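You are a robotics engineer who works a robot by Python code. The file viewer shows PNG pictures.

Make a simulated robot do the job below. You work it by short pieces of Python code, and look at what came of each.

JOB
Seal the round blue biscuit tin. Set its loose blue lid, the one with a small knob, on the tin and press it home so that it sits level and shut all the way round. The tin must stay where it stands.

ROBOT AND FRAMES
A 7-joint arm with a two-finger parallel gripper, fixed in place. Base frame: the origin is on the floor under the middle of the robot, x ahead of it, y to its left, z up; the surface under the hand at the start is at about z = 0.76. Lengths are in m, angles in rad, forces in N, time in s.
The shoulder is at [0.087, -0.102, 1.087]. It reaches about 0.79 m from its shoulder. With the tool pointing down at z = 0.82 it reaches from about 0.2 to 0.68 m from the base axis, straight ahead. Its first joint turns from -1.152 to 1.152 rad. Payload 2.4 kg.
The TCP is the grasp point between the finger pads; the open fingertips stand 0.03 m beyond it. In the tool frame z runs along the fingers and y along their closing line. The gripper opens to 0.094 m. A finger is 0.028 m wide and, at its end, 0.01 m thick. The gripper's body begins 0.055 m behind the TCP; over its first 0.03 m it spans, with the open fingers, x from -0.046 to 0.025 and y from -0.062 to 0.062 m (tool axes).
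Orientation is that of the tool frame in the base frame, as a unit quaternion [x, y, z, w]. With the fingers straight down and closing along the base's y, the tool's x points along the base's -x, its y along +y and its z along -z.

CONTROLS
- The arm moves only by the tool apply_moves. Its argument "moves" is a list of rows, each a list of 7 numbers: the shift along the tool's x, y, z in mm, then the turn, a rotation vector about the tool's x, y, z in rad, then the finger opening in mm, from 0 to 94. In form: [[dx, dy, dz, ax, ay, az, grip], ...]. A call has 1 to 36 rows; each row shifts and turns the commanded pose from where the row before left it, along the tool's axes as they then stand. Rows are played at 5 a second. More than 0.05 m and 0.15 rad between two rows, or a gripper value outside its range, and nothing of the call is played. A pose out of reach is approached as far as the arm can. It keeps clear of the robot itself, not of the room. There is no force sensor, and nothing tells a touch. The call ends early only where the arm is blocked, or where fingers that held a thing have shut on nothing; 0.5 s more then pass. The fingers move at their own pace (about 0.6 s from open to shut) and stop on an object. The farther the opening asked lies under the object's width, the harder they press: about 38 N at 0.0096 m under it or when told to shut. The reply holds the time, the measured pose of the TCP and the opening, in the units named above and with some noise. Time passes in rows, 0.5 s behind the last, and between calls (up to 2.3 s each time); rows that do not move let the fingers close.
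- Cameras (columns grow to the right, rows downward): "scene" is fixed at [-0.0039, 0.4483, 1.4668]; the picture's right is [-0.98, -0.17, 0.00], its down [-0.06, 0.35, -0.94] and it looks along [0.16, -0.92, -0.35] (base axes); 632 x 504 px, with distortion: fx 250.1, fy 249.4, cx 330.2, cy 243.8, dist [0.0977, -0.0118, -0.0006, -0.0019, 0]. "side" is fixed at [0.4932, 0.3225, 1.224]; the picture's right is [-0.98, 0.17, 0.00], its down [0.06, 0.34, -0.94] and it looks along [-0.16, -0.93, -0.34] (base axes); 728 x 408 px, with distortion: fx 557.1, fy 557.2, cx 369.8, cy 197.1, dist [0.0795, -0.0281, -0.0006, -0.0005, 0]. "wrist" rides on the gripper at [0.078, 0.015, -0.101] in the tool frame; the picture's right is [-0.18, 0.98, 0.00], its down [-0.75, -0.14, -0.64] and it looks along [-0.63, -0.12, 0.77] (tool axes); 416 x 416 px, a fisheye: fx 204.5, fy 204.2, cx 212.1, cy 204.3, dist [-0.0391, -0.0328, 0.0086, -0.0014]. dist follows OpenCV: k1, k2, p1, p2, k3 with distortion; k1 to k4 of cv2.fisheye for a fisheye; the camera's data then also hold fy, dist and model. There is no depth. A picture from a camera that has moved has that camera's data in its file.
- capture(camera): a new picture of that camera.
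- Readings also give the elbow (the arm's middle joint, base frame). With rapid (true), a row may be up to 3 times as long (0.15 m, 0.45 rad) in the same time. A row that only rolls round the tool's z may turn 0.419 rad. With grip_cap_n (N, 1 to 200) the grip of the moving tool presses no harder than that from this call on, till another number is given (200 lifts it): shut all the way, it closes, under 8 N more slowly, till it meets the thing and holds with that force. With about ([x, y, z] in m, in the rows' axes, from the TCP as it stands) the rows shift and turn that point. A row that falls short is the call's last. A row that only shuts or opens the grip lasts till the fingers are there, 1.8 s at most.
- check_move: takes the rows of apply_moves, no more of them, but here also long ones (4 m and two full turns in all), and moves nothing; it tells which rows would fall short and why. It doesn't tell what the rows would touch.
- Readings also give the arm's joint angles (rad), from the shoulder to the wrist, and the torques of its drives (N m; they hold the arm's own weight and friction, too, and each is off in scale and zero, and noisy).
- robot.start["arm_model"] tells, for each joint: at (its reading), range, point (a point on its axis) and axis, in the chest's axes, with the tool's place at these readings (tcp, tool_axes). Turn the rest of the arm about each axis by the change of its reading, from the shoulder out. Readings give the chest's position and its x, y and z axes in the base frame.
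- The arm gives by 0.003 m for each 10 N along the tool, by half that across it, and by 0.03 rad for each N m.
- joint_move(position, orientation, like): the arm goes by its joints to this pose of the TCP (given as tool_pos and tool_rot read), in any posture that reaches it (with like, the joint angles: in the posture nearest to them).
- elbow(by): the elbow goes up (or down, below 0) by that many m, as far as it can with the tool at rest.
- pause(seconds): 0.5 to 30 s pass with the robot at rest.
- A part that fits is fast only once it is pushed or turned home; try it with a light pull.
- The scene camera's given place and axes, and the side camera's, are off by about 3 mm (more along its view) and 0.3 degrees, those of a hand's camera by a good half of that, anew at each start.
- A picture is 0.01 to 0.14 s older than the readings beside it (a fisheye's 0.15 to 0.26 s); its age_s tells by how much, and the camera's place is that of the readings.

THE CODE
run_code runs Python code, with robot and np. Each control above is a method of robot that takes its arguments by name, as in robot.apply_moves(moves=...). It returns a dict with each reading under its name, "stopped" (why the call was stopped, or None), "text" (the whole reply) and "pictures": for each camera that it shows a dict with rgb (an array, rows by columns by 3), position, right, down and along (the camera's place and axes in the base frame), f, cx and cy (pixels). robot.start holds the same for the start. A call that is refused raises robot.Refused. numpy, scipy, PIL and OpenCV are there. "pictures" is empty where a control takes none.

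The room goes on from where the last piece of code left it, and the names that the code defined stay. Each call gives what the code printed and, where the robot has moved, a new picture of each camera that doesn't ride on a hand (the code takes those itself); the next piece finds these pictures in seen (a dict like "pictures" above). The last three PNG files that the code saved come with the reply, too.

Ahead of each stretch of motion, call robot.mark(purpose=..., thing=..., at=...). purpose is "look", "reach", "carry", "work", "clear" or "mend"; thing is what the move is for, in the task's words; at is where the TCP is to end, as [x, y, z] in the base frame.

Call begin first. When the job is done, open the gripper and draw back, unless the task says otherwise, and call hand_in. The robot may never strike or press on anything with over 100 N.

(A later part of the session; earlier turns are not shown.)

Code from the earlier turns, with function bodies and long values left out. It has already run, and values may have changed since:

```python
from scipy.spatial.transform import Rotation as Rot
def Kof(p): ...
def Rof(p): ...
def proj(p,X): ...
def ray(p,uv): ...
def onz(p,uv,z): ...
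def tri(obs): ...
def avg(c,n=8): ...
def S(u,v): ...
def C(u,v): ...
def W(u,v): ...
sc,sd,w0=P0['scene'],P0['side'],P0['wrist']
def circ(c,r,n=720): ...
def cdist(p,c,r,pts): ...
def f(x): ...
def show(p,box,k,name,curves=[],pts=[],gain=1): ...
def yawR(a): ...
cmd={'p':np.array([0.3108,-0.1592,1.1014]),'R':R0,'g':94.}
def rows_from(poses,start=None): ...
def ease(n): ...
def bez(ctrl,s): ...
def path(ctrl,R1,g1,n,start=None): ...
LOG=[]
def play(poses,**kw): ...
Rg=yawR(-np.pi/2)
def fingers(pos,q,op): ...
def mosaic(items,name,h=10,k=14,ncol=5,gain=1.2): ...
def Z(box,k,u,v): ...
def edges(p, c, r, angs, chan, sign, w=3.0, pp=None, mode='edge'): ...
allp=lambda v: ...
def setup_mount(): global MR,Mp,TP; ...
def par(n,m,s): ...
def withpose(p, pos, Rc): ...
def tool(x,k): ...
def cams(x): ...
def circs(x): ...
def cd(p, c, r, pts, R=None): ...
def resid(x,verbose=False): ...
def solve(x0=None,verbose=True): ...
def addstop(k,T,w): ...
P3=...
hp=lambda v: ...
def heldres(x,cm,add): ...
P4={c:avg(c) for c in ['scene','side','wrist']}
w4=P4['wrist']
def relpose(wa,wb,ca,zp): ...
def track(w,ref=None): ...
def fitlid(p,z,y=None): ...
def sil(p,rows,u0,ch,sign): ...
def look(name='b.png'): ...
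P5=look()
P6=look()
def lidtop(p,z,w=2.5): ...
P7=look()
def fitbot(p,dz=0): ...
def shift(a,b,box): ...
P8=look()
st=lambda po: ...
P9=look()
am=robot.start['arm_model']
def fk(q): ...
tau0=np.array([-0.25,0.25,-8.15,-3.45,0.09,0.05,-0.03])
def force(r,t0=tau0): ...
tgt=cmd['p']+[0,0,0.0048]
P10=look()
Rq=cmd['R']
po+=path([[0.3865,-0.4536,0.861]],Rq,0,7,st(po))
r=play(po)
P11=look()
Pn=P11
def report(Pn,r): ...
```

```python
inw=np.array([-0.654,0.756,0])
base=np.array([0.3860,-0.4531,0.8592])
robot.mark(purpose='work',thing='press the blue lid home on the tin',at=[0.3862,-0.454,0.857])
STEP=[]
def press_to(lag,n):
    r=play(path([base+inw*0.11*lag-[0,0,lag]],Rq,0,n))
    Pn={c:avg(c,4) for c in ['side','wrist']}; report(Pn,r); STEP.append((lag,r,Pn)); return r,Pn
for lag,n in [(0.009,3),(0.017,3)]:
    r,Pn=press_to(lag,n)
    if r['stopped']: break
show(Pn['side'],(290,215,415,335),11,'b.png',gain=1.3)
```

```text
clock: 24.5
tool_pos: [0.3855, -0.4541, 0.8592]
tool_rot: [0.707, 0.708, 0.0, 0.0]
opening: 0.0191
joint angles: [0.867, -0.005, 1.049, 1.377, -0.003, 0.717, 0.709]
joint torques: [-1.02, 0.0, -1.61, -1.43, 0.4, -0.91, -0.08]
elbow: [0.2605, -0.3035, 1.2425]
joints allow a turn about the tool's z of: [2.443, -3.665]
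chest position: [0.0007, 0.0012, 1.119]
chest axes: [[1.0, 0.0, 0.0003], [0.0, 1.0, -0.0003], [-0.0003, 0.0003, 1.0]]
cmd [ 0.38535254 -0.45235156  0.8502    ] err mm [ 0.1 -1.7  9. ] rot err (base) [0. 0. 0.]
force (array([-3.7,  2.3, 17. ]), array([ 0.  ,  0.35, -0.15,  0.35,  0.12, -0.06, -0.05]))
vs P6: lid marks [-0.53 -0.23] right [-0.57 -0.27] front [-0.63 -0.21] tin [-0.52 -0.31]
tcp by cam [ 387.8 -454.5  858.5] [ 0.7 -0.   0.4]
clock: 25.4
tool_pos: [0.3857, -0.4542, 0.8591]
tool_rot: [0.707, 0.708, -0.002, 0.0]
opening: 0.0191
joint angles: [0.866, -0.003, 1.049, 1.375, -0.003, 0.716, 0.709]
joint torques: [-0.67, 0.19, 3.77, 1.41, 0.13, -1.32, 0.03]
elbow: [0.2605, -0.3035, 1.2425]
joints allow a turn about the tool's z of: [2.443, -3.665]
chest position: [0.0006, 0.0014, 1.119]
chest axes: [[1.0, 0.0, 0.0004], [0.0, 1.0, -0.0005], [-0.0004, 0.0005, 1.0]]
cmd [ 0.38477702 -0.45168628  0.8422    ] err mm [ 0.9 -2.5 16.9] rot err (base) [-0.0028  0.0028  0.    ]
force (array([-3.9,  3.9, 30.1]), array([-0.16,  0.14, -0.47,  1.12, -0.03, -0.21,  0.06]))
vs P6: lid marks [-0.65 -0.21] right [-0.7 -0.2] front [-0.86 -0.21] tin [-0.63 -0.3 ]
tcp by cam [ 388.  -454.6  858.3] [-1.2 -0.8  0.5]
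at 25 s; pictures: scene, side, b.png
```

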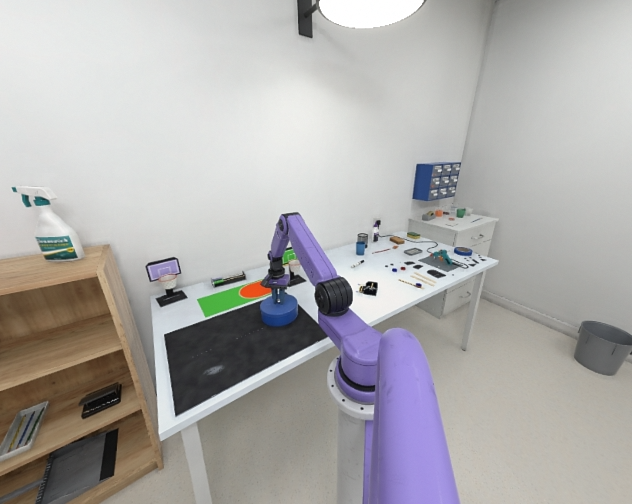

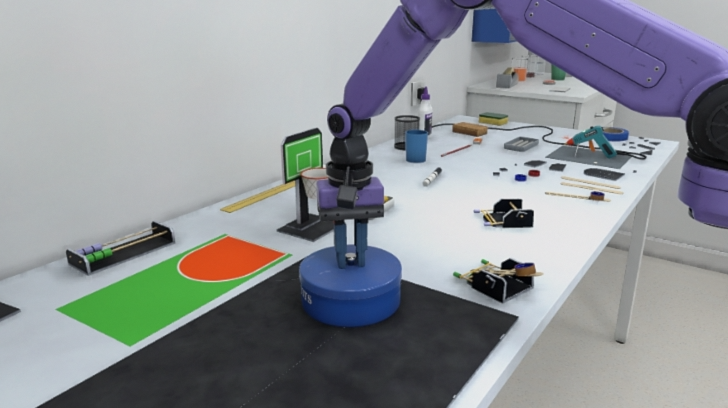

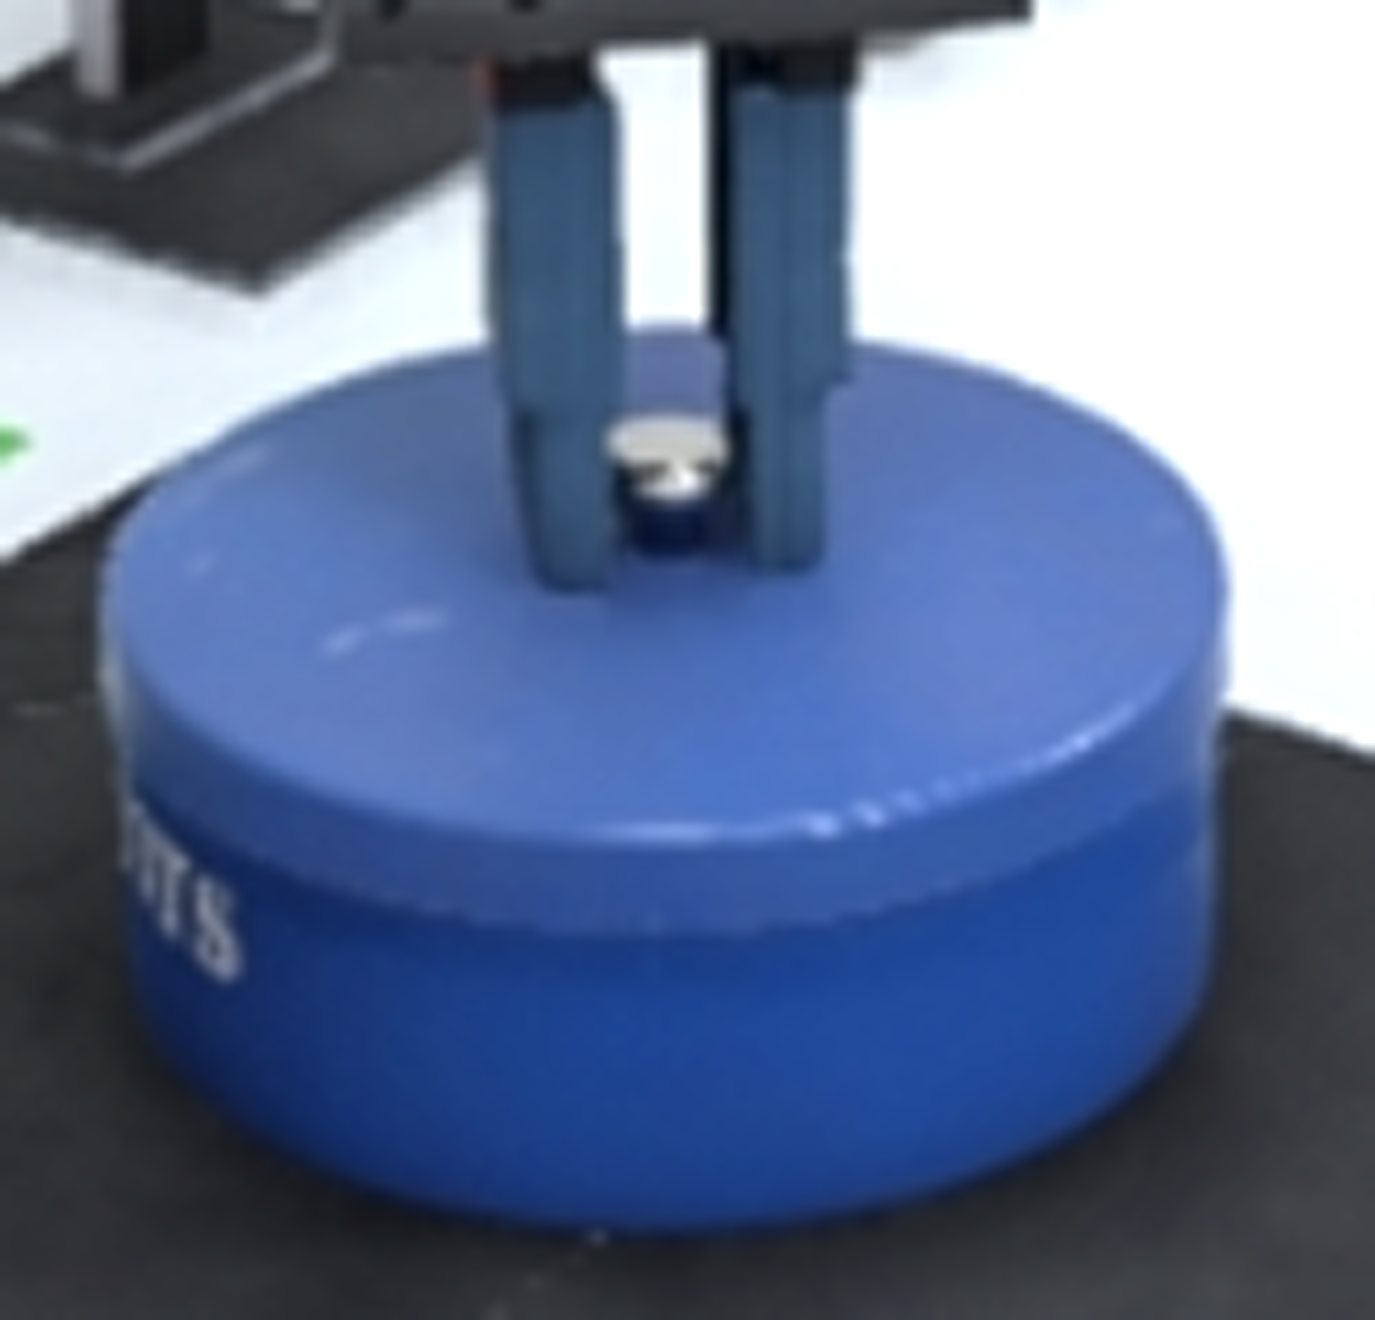

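```python
robot.mark(purpose='work',thing='ease off and check the blue lid with a very light pull',at=[0.3862,-0.4541,0.8595])
r=play(path([[0.3863,-0.4534,0.8590],[0.3863,-0.4534,0.8595]],Rq,0,7))
P12={c:avg(c,6) for c in ['side','wrist']}; report(P12,r)
show(P12['side'],(290,215,415,335),11,'b.png',gain=1.3)
```

```text
clock: 27.0
tool_pos: [0.387, -0.4526, 0.8587]
tool_rot: [0.707, 0.707, -0.001, 0.0]
opening: 0.0191
joint angles: [0.862, -0.002, 1.045, 1.381, -0.003, 0.714, 0.712]
joint torques: [-0.48, 0.03, -8.51, -3.85, 0.17, 0.19, -0.13]
elbow: [0.2615, -0.3049, 1.2436]
joints allow a turn about the tool's z of: [2.443, -3.665]
chest position: [0.001, 0.0009, 1.119]
chest axes: [[1.0, 0.0, 0.0], [0.0, 1.0, 0.0], [0.0, 0.0, 1.0]]
cmd [ 0.3863 -0.4534  0.8595] err mm [ 0.7  0.8 -0.8] rot err (base) [-0.0014  0.0014 -0.0014]
force (array([-0.1, -0.6, -1.3]), array([ 0.04, -0.01,  0.13, -0.3 ,  0.02,  0.06, -0.1 ]))
vs P6: lid marks [-1.11 -0.17] right [-1.11 -0.13] front [-1.27 -0.07] tin [-1.1  -0.05]
tcp by cam [ 387.7 -454.1  859.1] [-3.   0.2 -1.6]
at 27 s; pictures: scene, side, b.png
```

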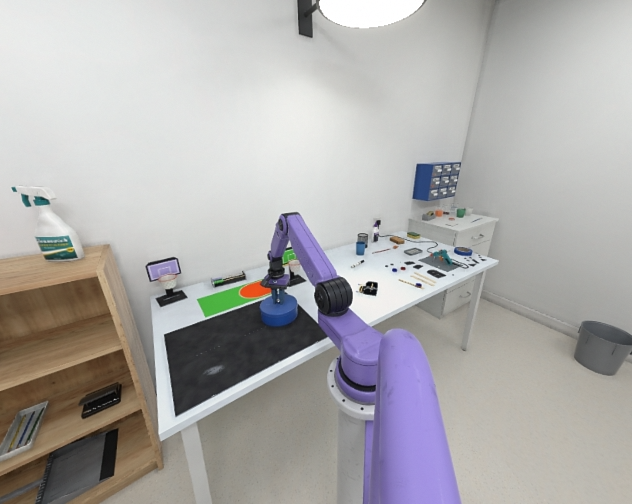

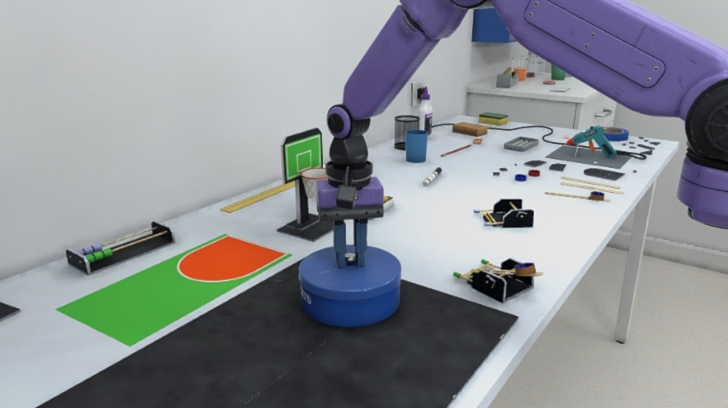

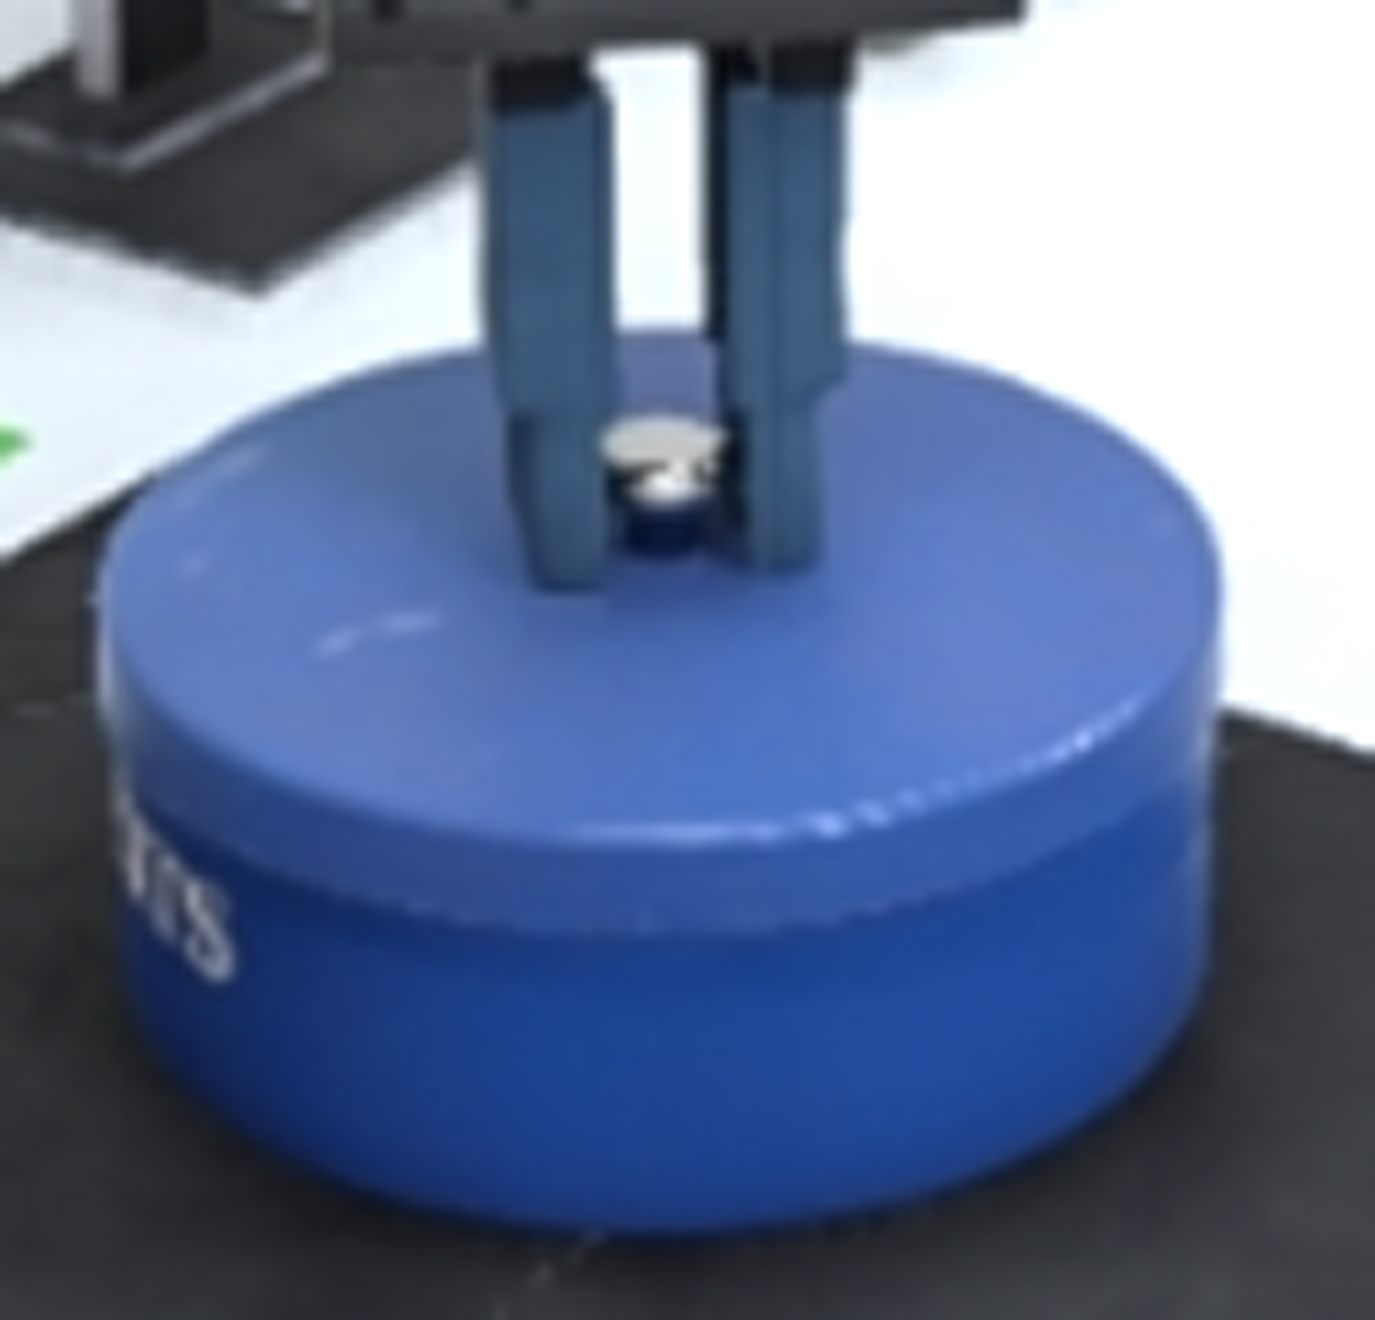

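```python
r=play(path([[0.3863,-0.4534,0.8602]],Rq,0,2))
P13={c:avg(c,6) for c in ['side','wrist']}; report(P13,r)
Pn=P13
print('vs P12: lid marks',shift(P12['side'],Pn['side'],(316,266,336,280)),'right',shift(P12['side'],Pn['side'],(375,244,408,270)),'front',shift(P12['side'],Pn['side'],(320,284,395,305)),'tin',shift(P12['side'],Pn['side'],(300,308,405,332)),shift(P12['side'],Pn['side'],(305,294,315,307)))
```

```text
clock: 27.6
tool_pos: [0.3858, -0.4528, 0.8616]
tool_rot: [0.707, 0.708, -0.002, 0.0]
opening: 0.0191
joint angles: [0.862, -0.002, 1.042, 1.377, -0.003, 0.723, 0.71]
joint torques: [-0.57, 0.22, -7.91, -3.54, -0.02, 0.1, 0.05]
elbow: [0.258, -0.3054, 1.2441]
joints allow a turn about the tool's z of: [2.443, -3.665]
chest position: [0.001, 0.0009, 1.119]
chest axes: [[1.0, 0.0, 0.0], [0.0, 1.0, 0.0], [0.0, 0.0, 1.0]]
cmd [ 0.3863 -0.4534  0.8602] err mm [-0.5  0.6  1.4] rot err (base) [-0.0028  0.0028  0.    ]
force (array([-0. , -0.1,  0.3]), array([-0.27,  0.01,  0.08, -0.18, -0.12,  0.03,  0.08]))
vs P6: lid marks [-1.25 -1.19] right [-1.07 -1.16] front [-0.93 -1.3 ] tin [-1.12 -0.06]
tcp by cam [ 388.1 -453.3  862.2] [1.5 2.4 2.5]
vs P12: lid marks [-0.18 -1.01] right [ 0.01 -1.05] front [ 0.22 -1.21] tin [-0.01 -0.  ] [ 0.05 -0.02]
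at 28 s; pictures: scene, side
```

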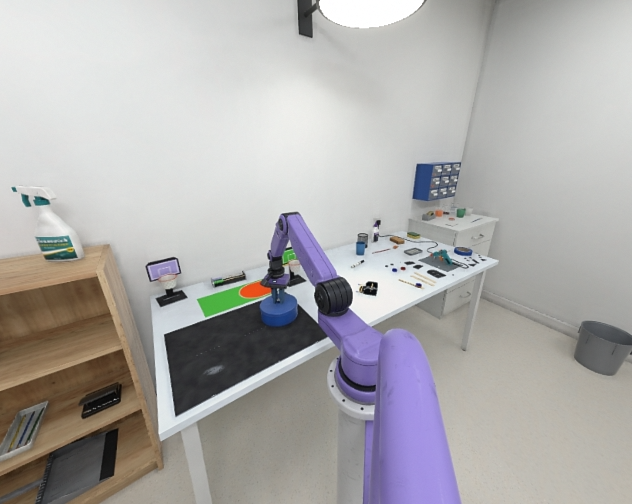

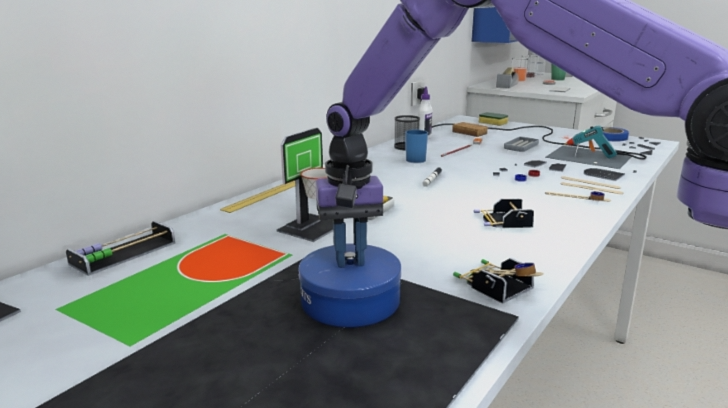

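```python
robot.mark(purpose='work',thing='lift the blue lid clear and press it home again',at=[0.3868,-0.4532,0.858])
base=np.array([0.3867,-0.4528,0.8592])
po=path([[0.3867,-0.453,0.892]],Rq,0,5)
po+=path([[0.3868,-0.4529,0.859]],Rq,0,7,st(po))
po+=path([base+inw*0.13*0.015-[0,0,0.015]],Rq,0,5,st(po))
po+=[po[-1]]
r=play(po)
P14={c:avg(c,6) for c in ['side','wrist']}; report(P14,r)
show(P14['side'],(290,215,415,335),11,'b.png',gain=1.3)
```

```text
clock: 31.3
tool_pos: [0.3876, -0.4525, 0.8593]
tool_rot: [0.706, 0.708, 0.0, 0.0]
opening: 0.0191
joint angles: [0.853, 0.01, 1.049, 1.375, -0.003, 0.716, 0.707]
joint torques: [-0.59, 0.25, 1.81, 1.37, 0.14, -1.06, 0.01]
elbow: [0.2594, -0.3013, 1.2413]
joints allow a turn about the tool's z of: [2.269, -3.665]
chest position: [0.0006, 0.0013, 1.119]
chest axes: [[1.0, 0.0, 0.0004], [0.0, 1.0, -0.0004], [-0.0004, 0.0004, 1.0]]
cmd [ 0.3854247 -0.4513258  0.8442   ] err mm [ 2.2 -1.2 15.1] rot err (base) [0.     0.     0.0014]
force (array([-2.8,  2.8, 25.2]), array([-0.14,  0.16, -0.61,  1.44, -0.  , -0.26,  0.04]))
vs P6: lid marks [-1.29 -0.03] right [-1.18  0.02] front [-1.16 -0.02] tin [-1.22 -0.  ]
tcp by cam [ 387.9 -452.5  859.6] [-0.7 -2.6 -0.4]
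at 31 s; pictures: scene, side, b.png
```

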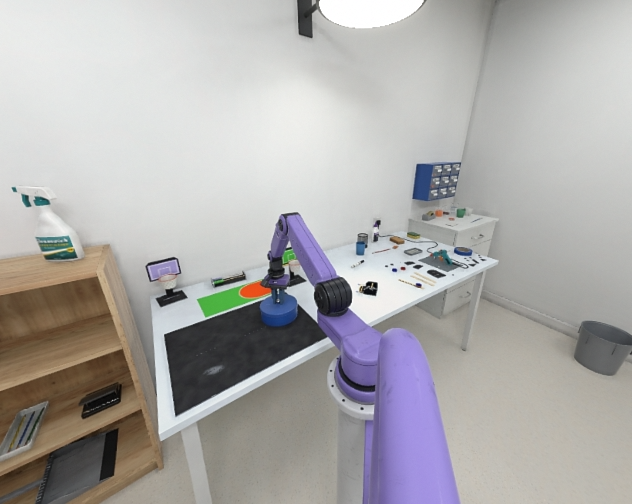

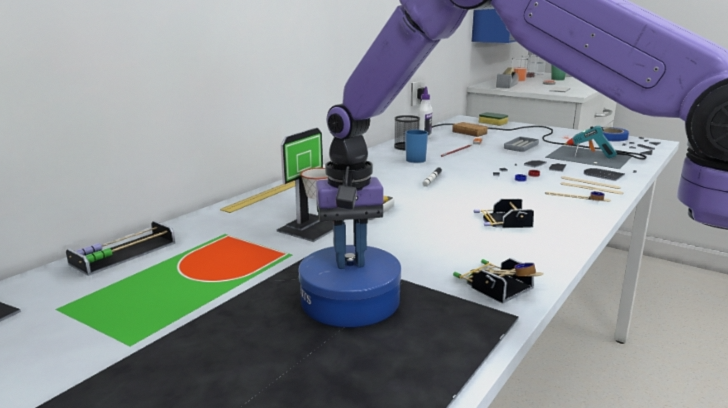

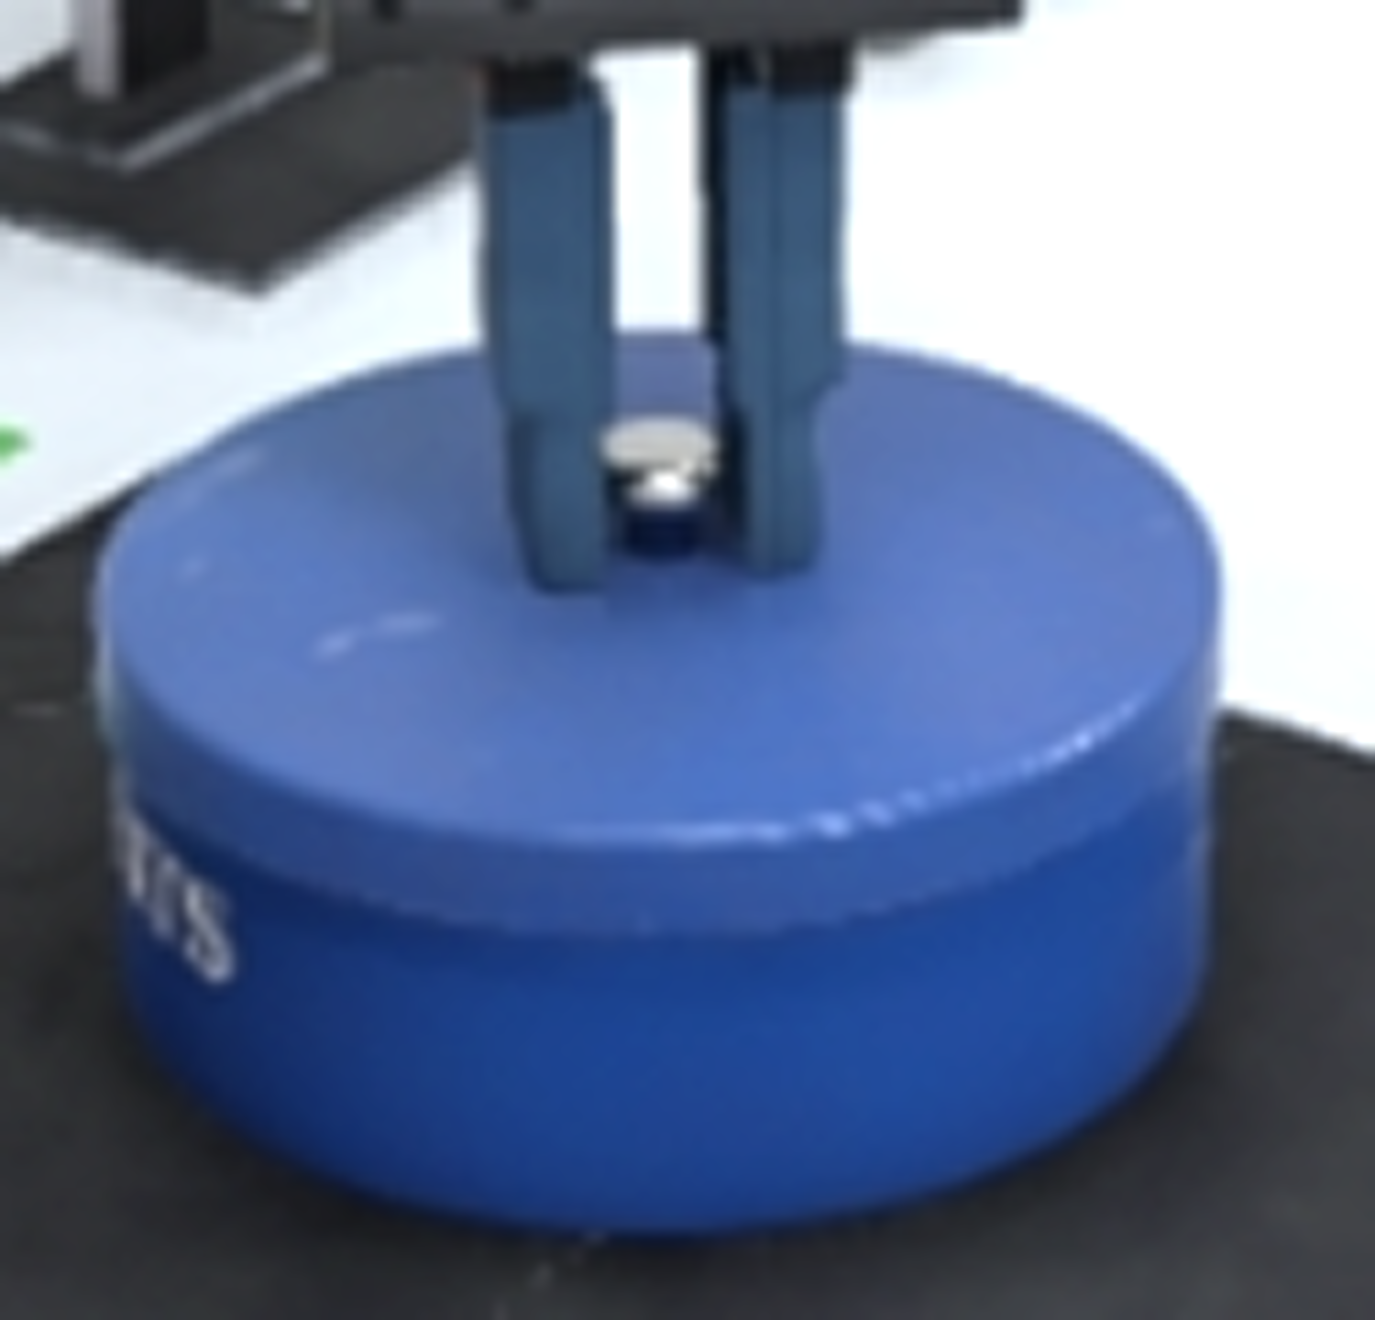

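```python
robot.mark(purpose='clear',thing='blue lid on the sealed tin',at=[0.387,-0.453,0.98])
po=path([[0.3866,-0.4527,0.8570]],Rq,0,5)
po+=[(po[-1][0],Rq,50)]
r=play(po)
assert r['opening']>0.035
r=play(path([[0.3866,-0.4527,0.98]],Rq,94,7))
P15={c:avg(c,8) for c in ['scene','side','wrist']}; report(P15,r)
Pn=P15
fitlid(Pn['side'],0.825); fitbot(Pn['side'])
print('vs P14: lid marks',shift(P14['side'],Pn['side'],(316,266,336,280)),'right',shift(P14['side'],Pn['side'],(375,244,408,270)),'front',shift(P14['side'],Pn['side'],(320,284,395,305)),'tin',shift(P14['side'],Pn['side'],(300,308,405,332)))
show(Pn['side'],(290,225,415,335),11,'b.png',gain=1.3)
show(Pn['scene'],(245,280,315,340),16,'c.png',gain=1.3)
show(Pn['wrist'],(0,0,416,416),2,'a.png')
```

```text
clock: 33.0
tool_pos: [0.3879, -0.4522, 0.8588]
tool_rot: [0.706, 0.708, 0.0, 0.0]
opening: 0.05
joint angles: [0.852, 0.012, 1.045, 1.382, -0.003, 0.712, 0.707]
joint torques: [-1.17, -0.23, -6.81, -2.72, 0.24, -0.05, 0.05]
elbow: [0.257, -0.3043, 1.2426]
joints allow a turn about the tool's z of: [2.269, -3.665]
chest position: [0.001, 0.0009, 1.119]
chest axes: [[1.0, 0.0, 0.0], [0.0, 1.0, 0.0], [0.0, 0.0, 1.0]]
cmd [ 0.3866 -0.4527  0.857 ] err mm [1.3 0.5 1.8] rot err (base) [0.     0.     0.0014]
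clock: 34.9
tool_pos: [0.3869, -0.4526, 0.9801]
tool_rot: [0.707, 0.707, -0.001, 0.003]
opening: 0.0918
joint angles: [0.84, 0.03, 0.778, 1.395, -0.002, 0.963, 0.7]
joint torques: [-0.17, 0.18, -7.46, -3.92, 0.12, 0.1, 0.01]
elbow: [0.2323, -0.267, 1.3093]
joints allow a turn about the tool's z of: [2.443, -3.665]
chest position: [0.001, 0.0009, 1.119]
chest axes: [[1.0, 0.0, 0.0], [0.0, 1.0, 0.0], [0.0, 0.0, 1.0]]
cmd [ 0.3866 -0.4527  0.98  ] err mm [0.3 0.1 0.1] rot err (base) [-0.0057 -0.0028 -0.0014]
force (array([-0.2,  0.2,  0.9]), array([ 0.1 , -0.05,  0.31, -0.6 ,  0.02,  0.1 ,  0.04]))
vs P6: lid marks [-0.34 -0.41] right [-1.52 -0.15] front [-1.66 -0.17] tin [-1.53 -0.07]
tcp by cam [ 387.2 -451.7  979.7] [-3.9 -4.3  2.2]
lid x,z,tilt_y,r [388.44 825.82   1.85  79.12] n 27 sd 0.47
tin bottom x,z [388.25 767.01] 0.11
vs P14: lid marks [ 1.34 -0.45] right [-0.33 -0.16] front [-0.47 -0.17] tin [-0.3  -0.07]
at 35 s; pictures: scene, side, b.png, c.png, a.png
```

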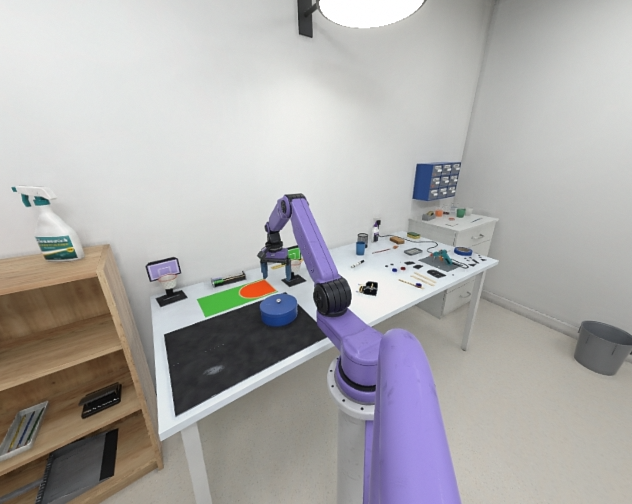

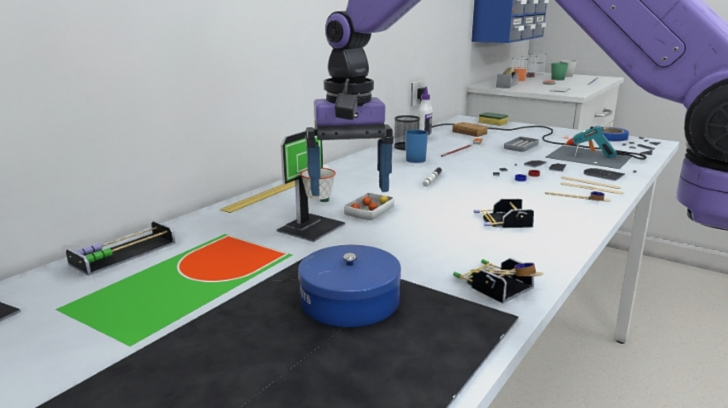

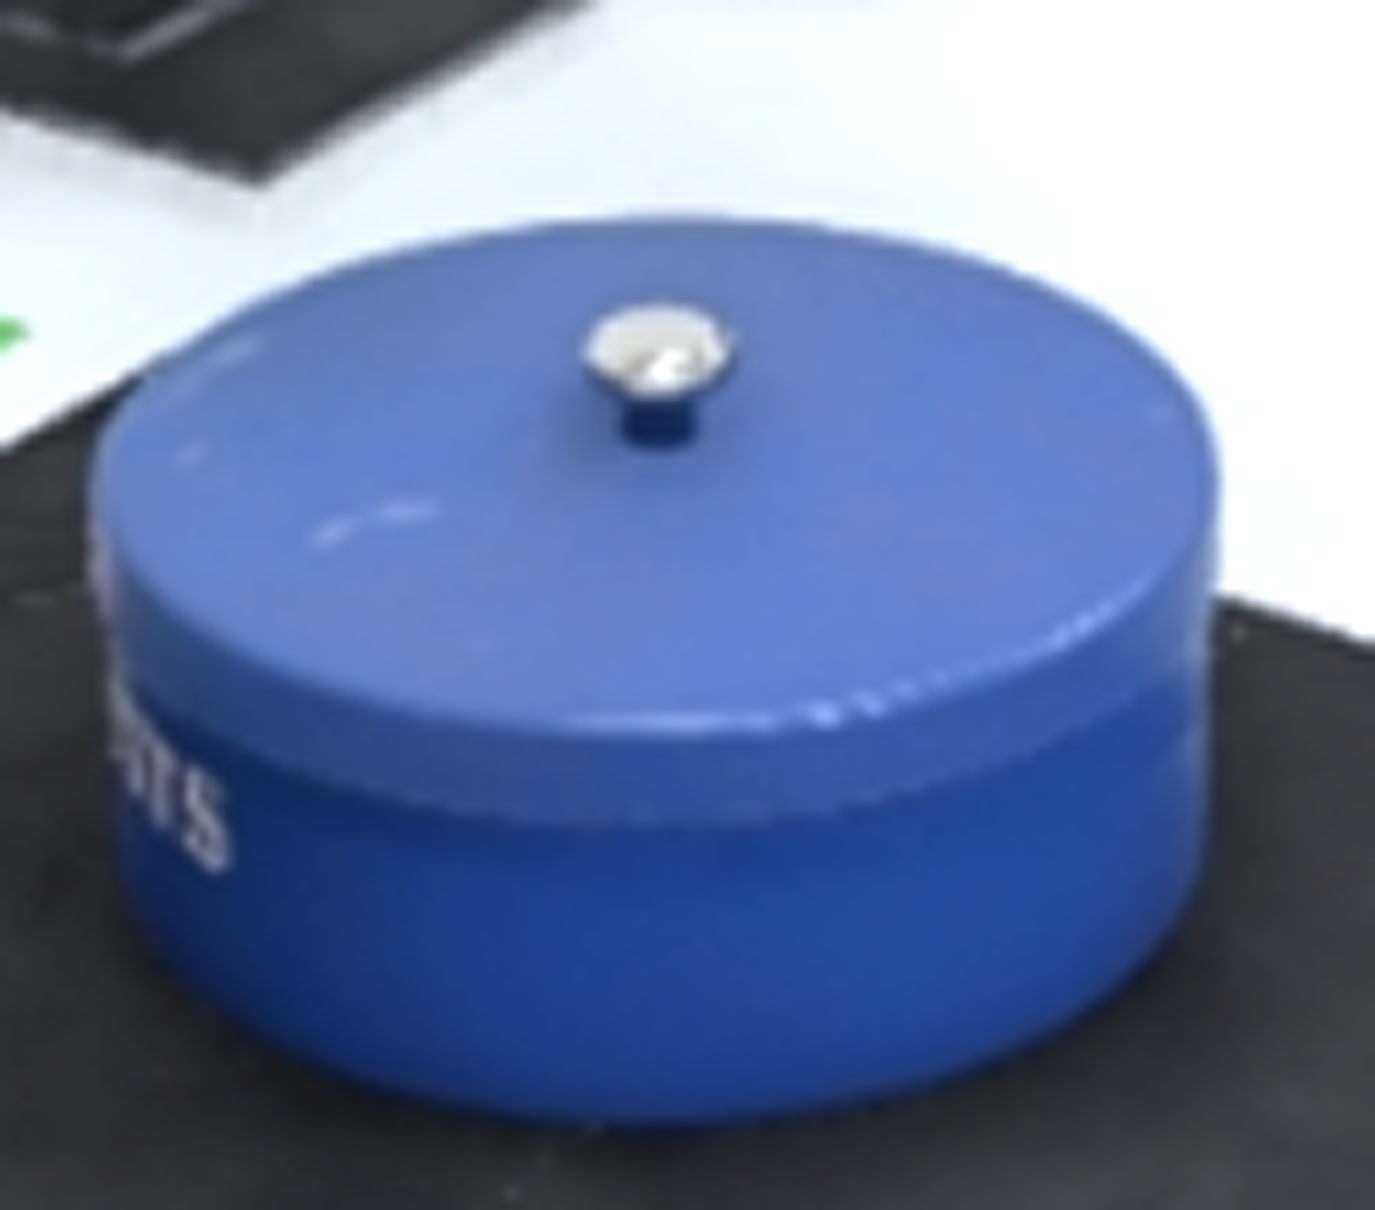

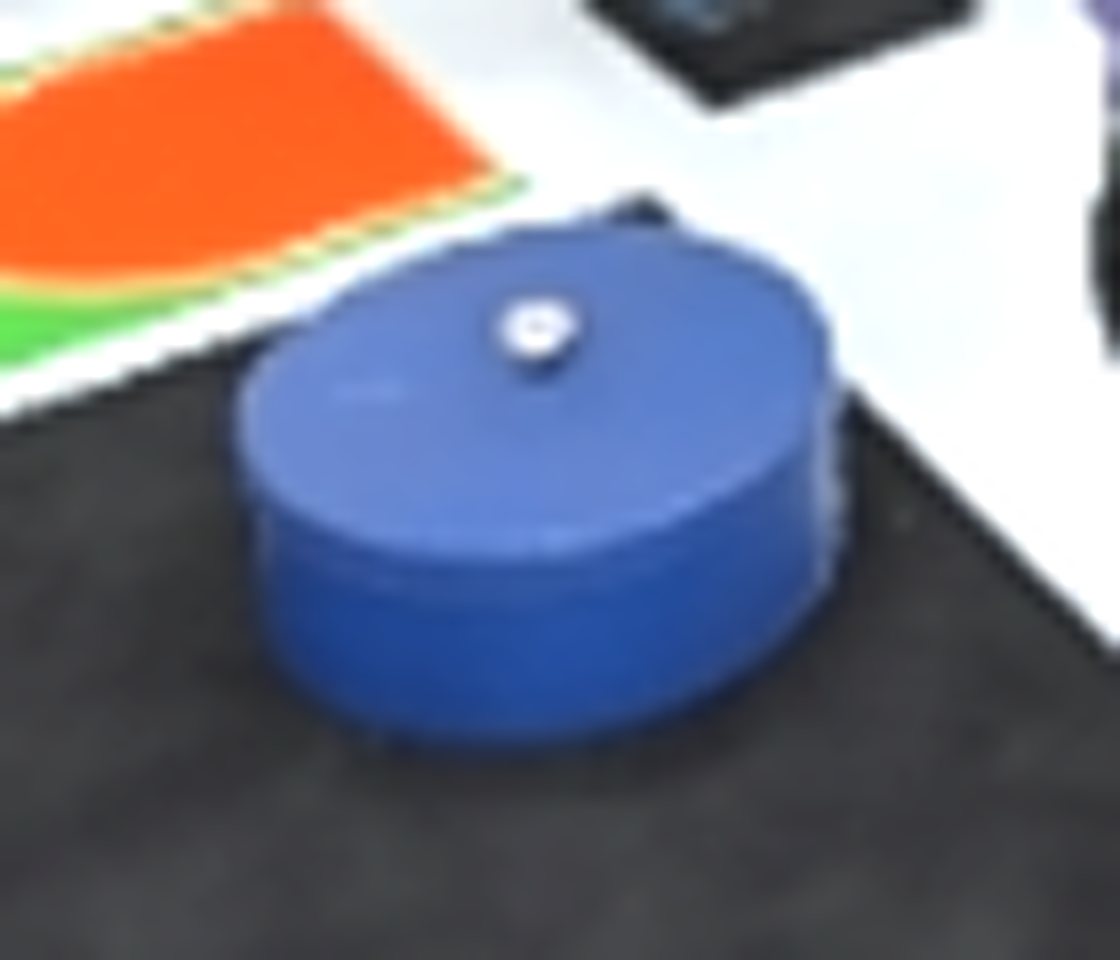

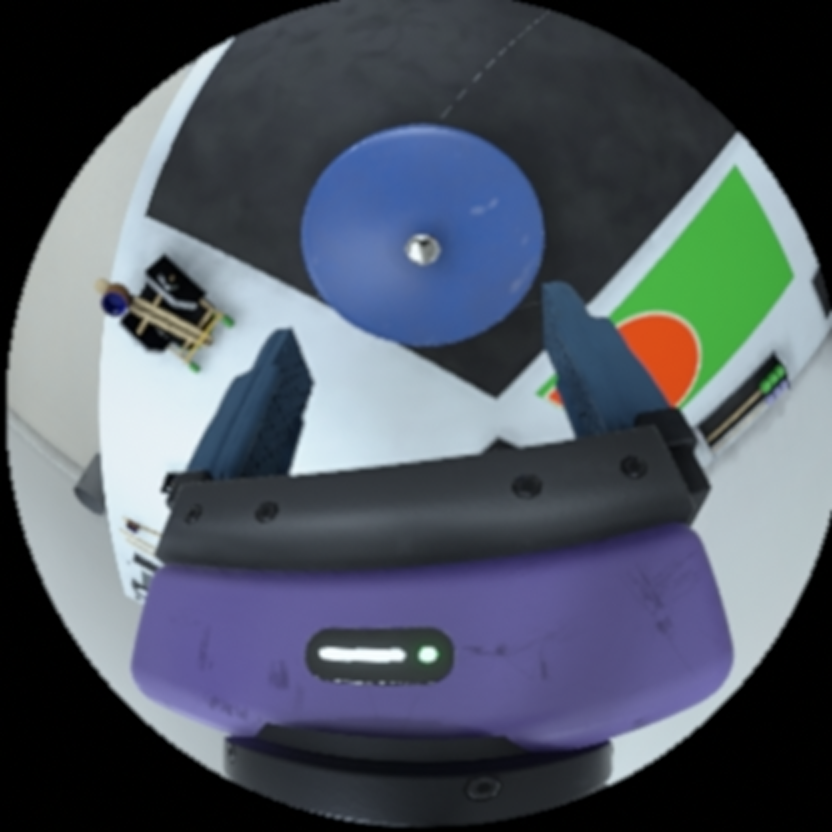

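Request:
hand_in()

```text
Handed in.
```

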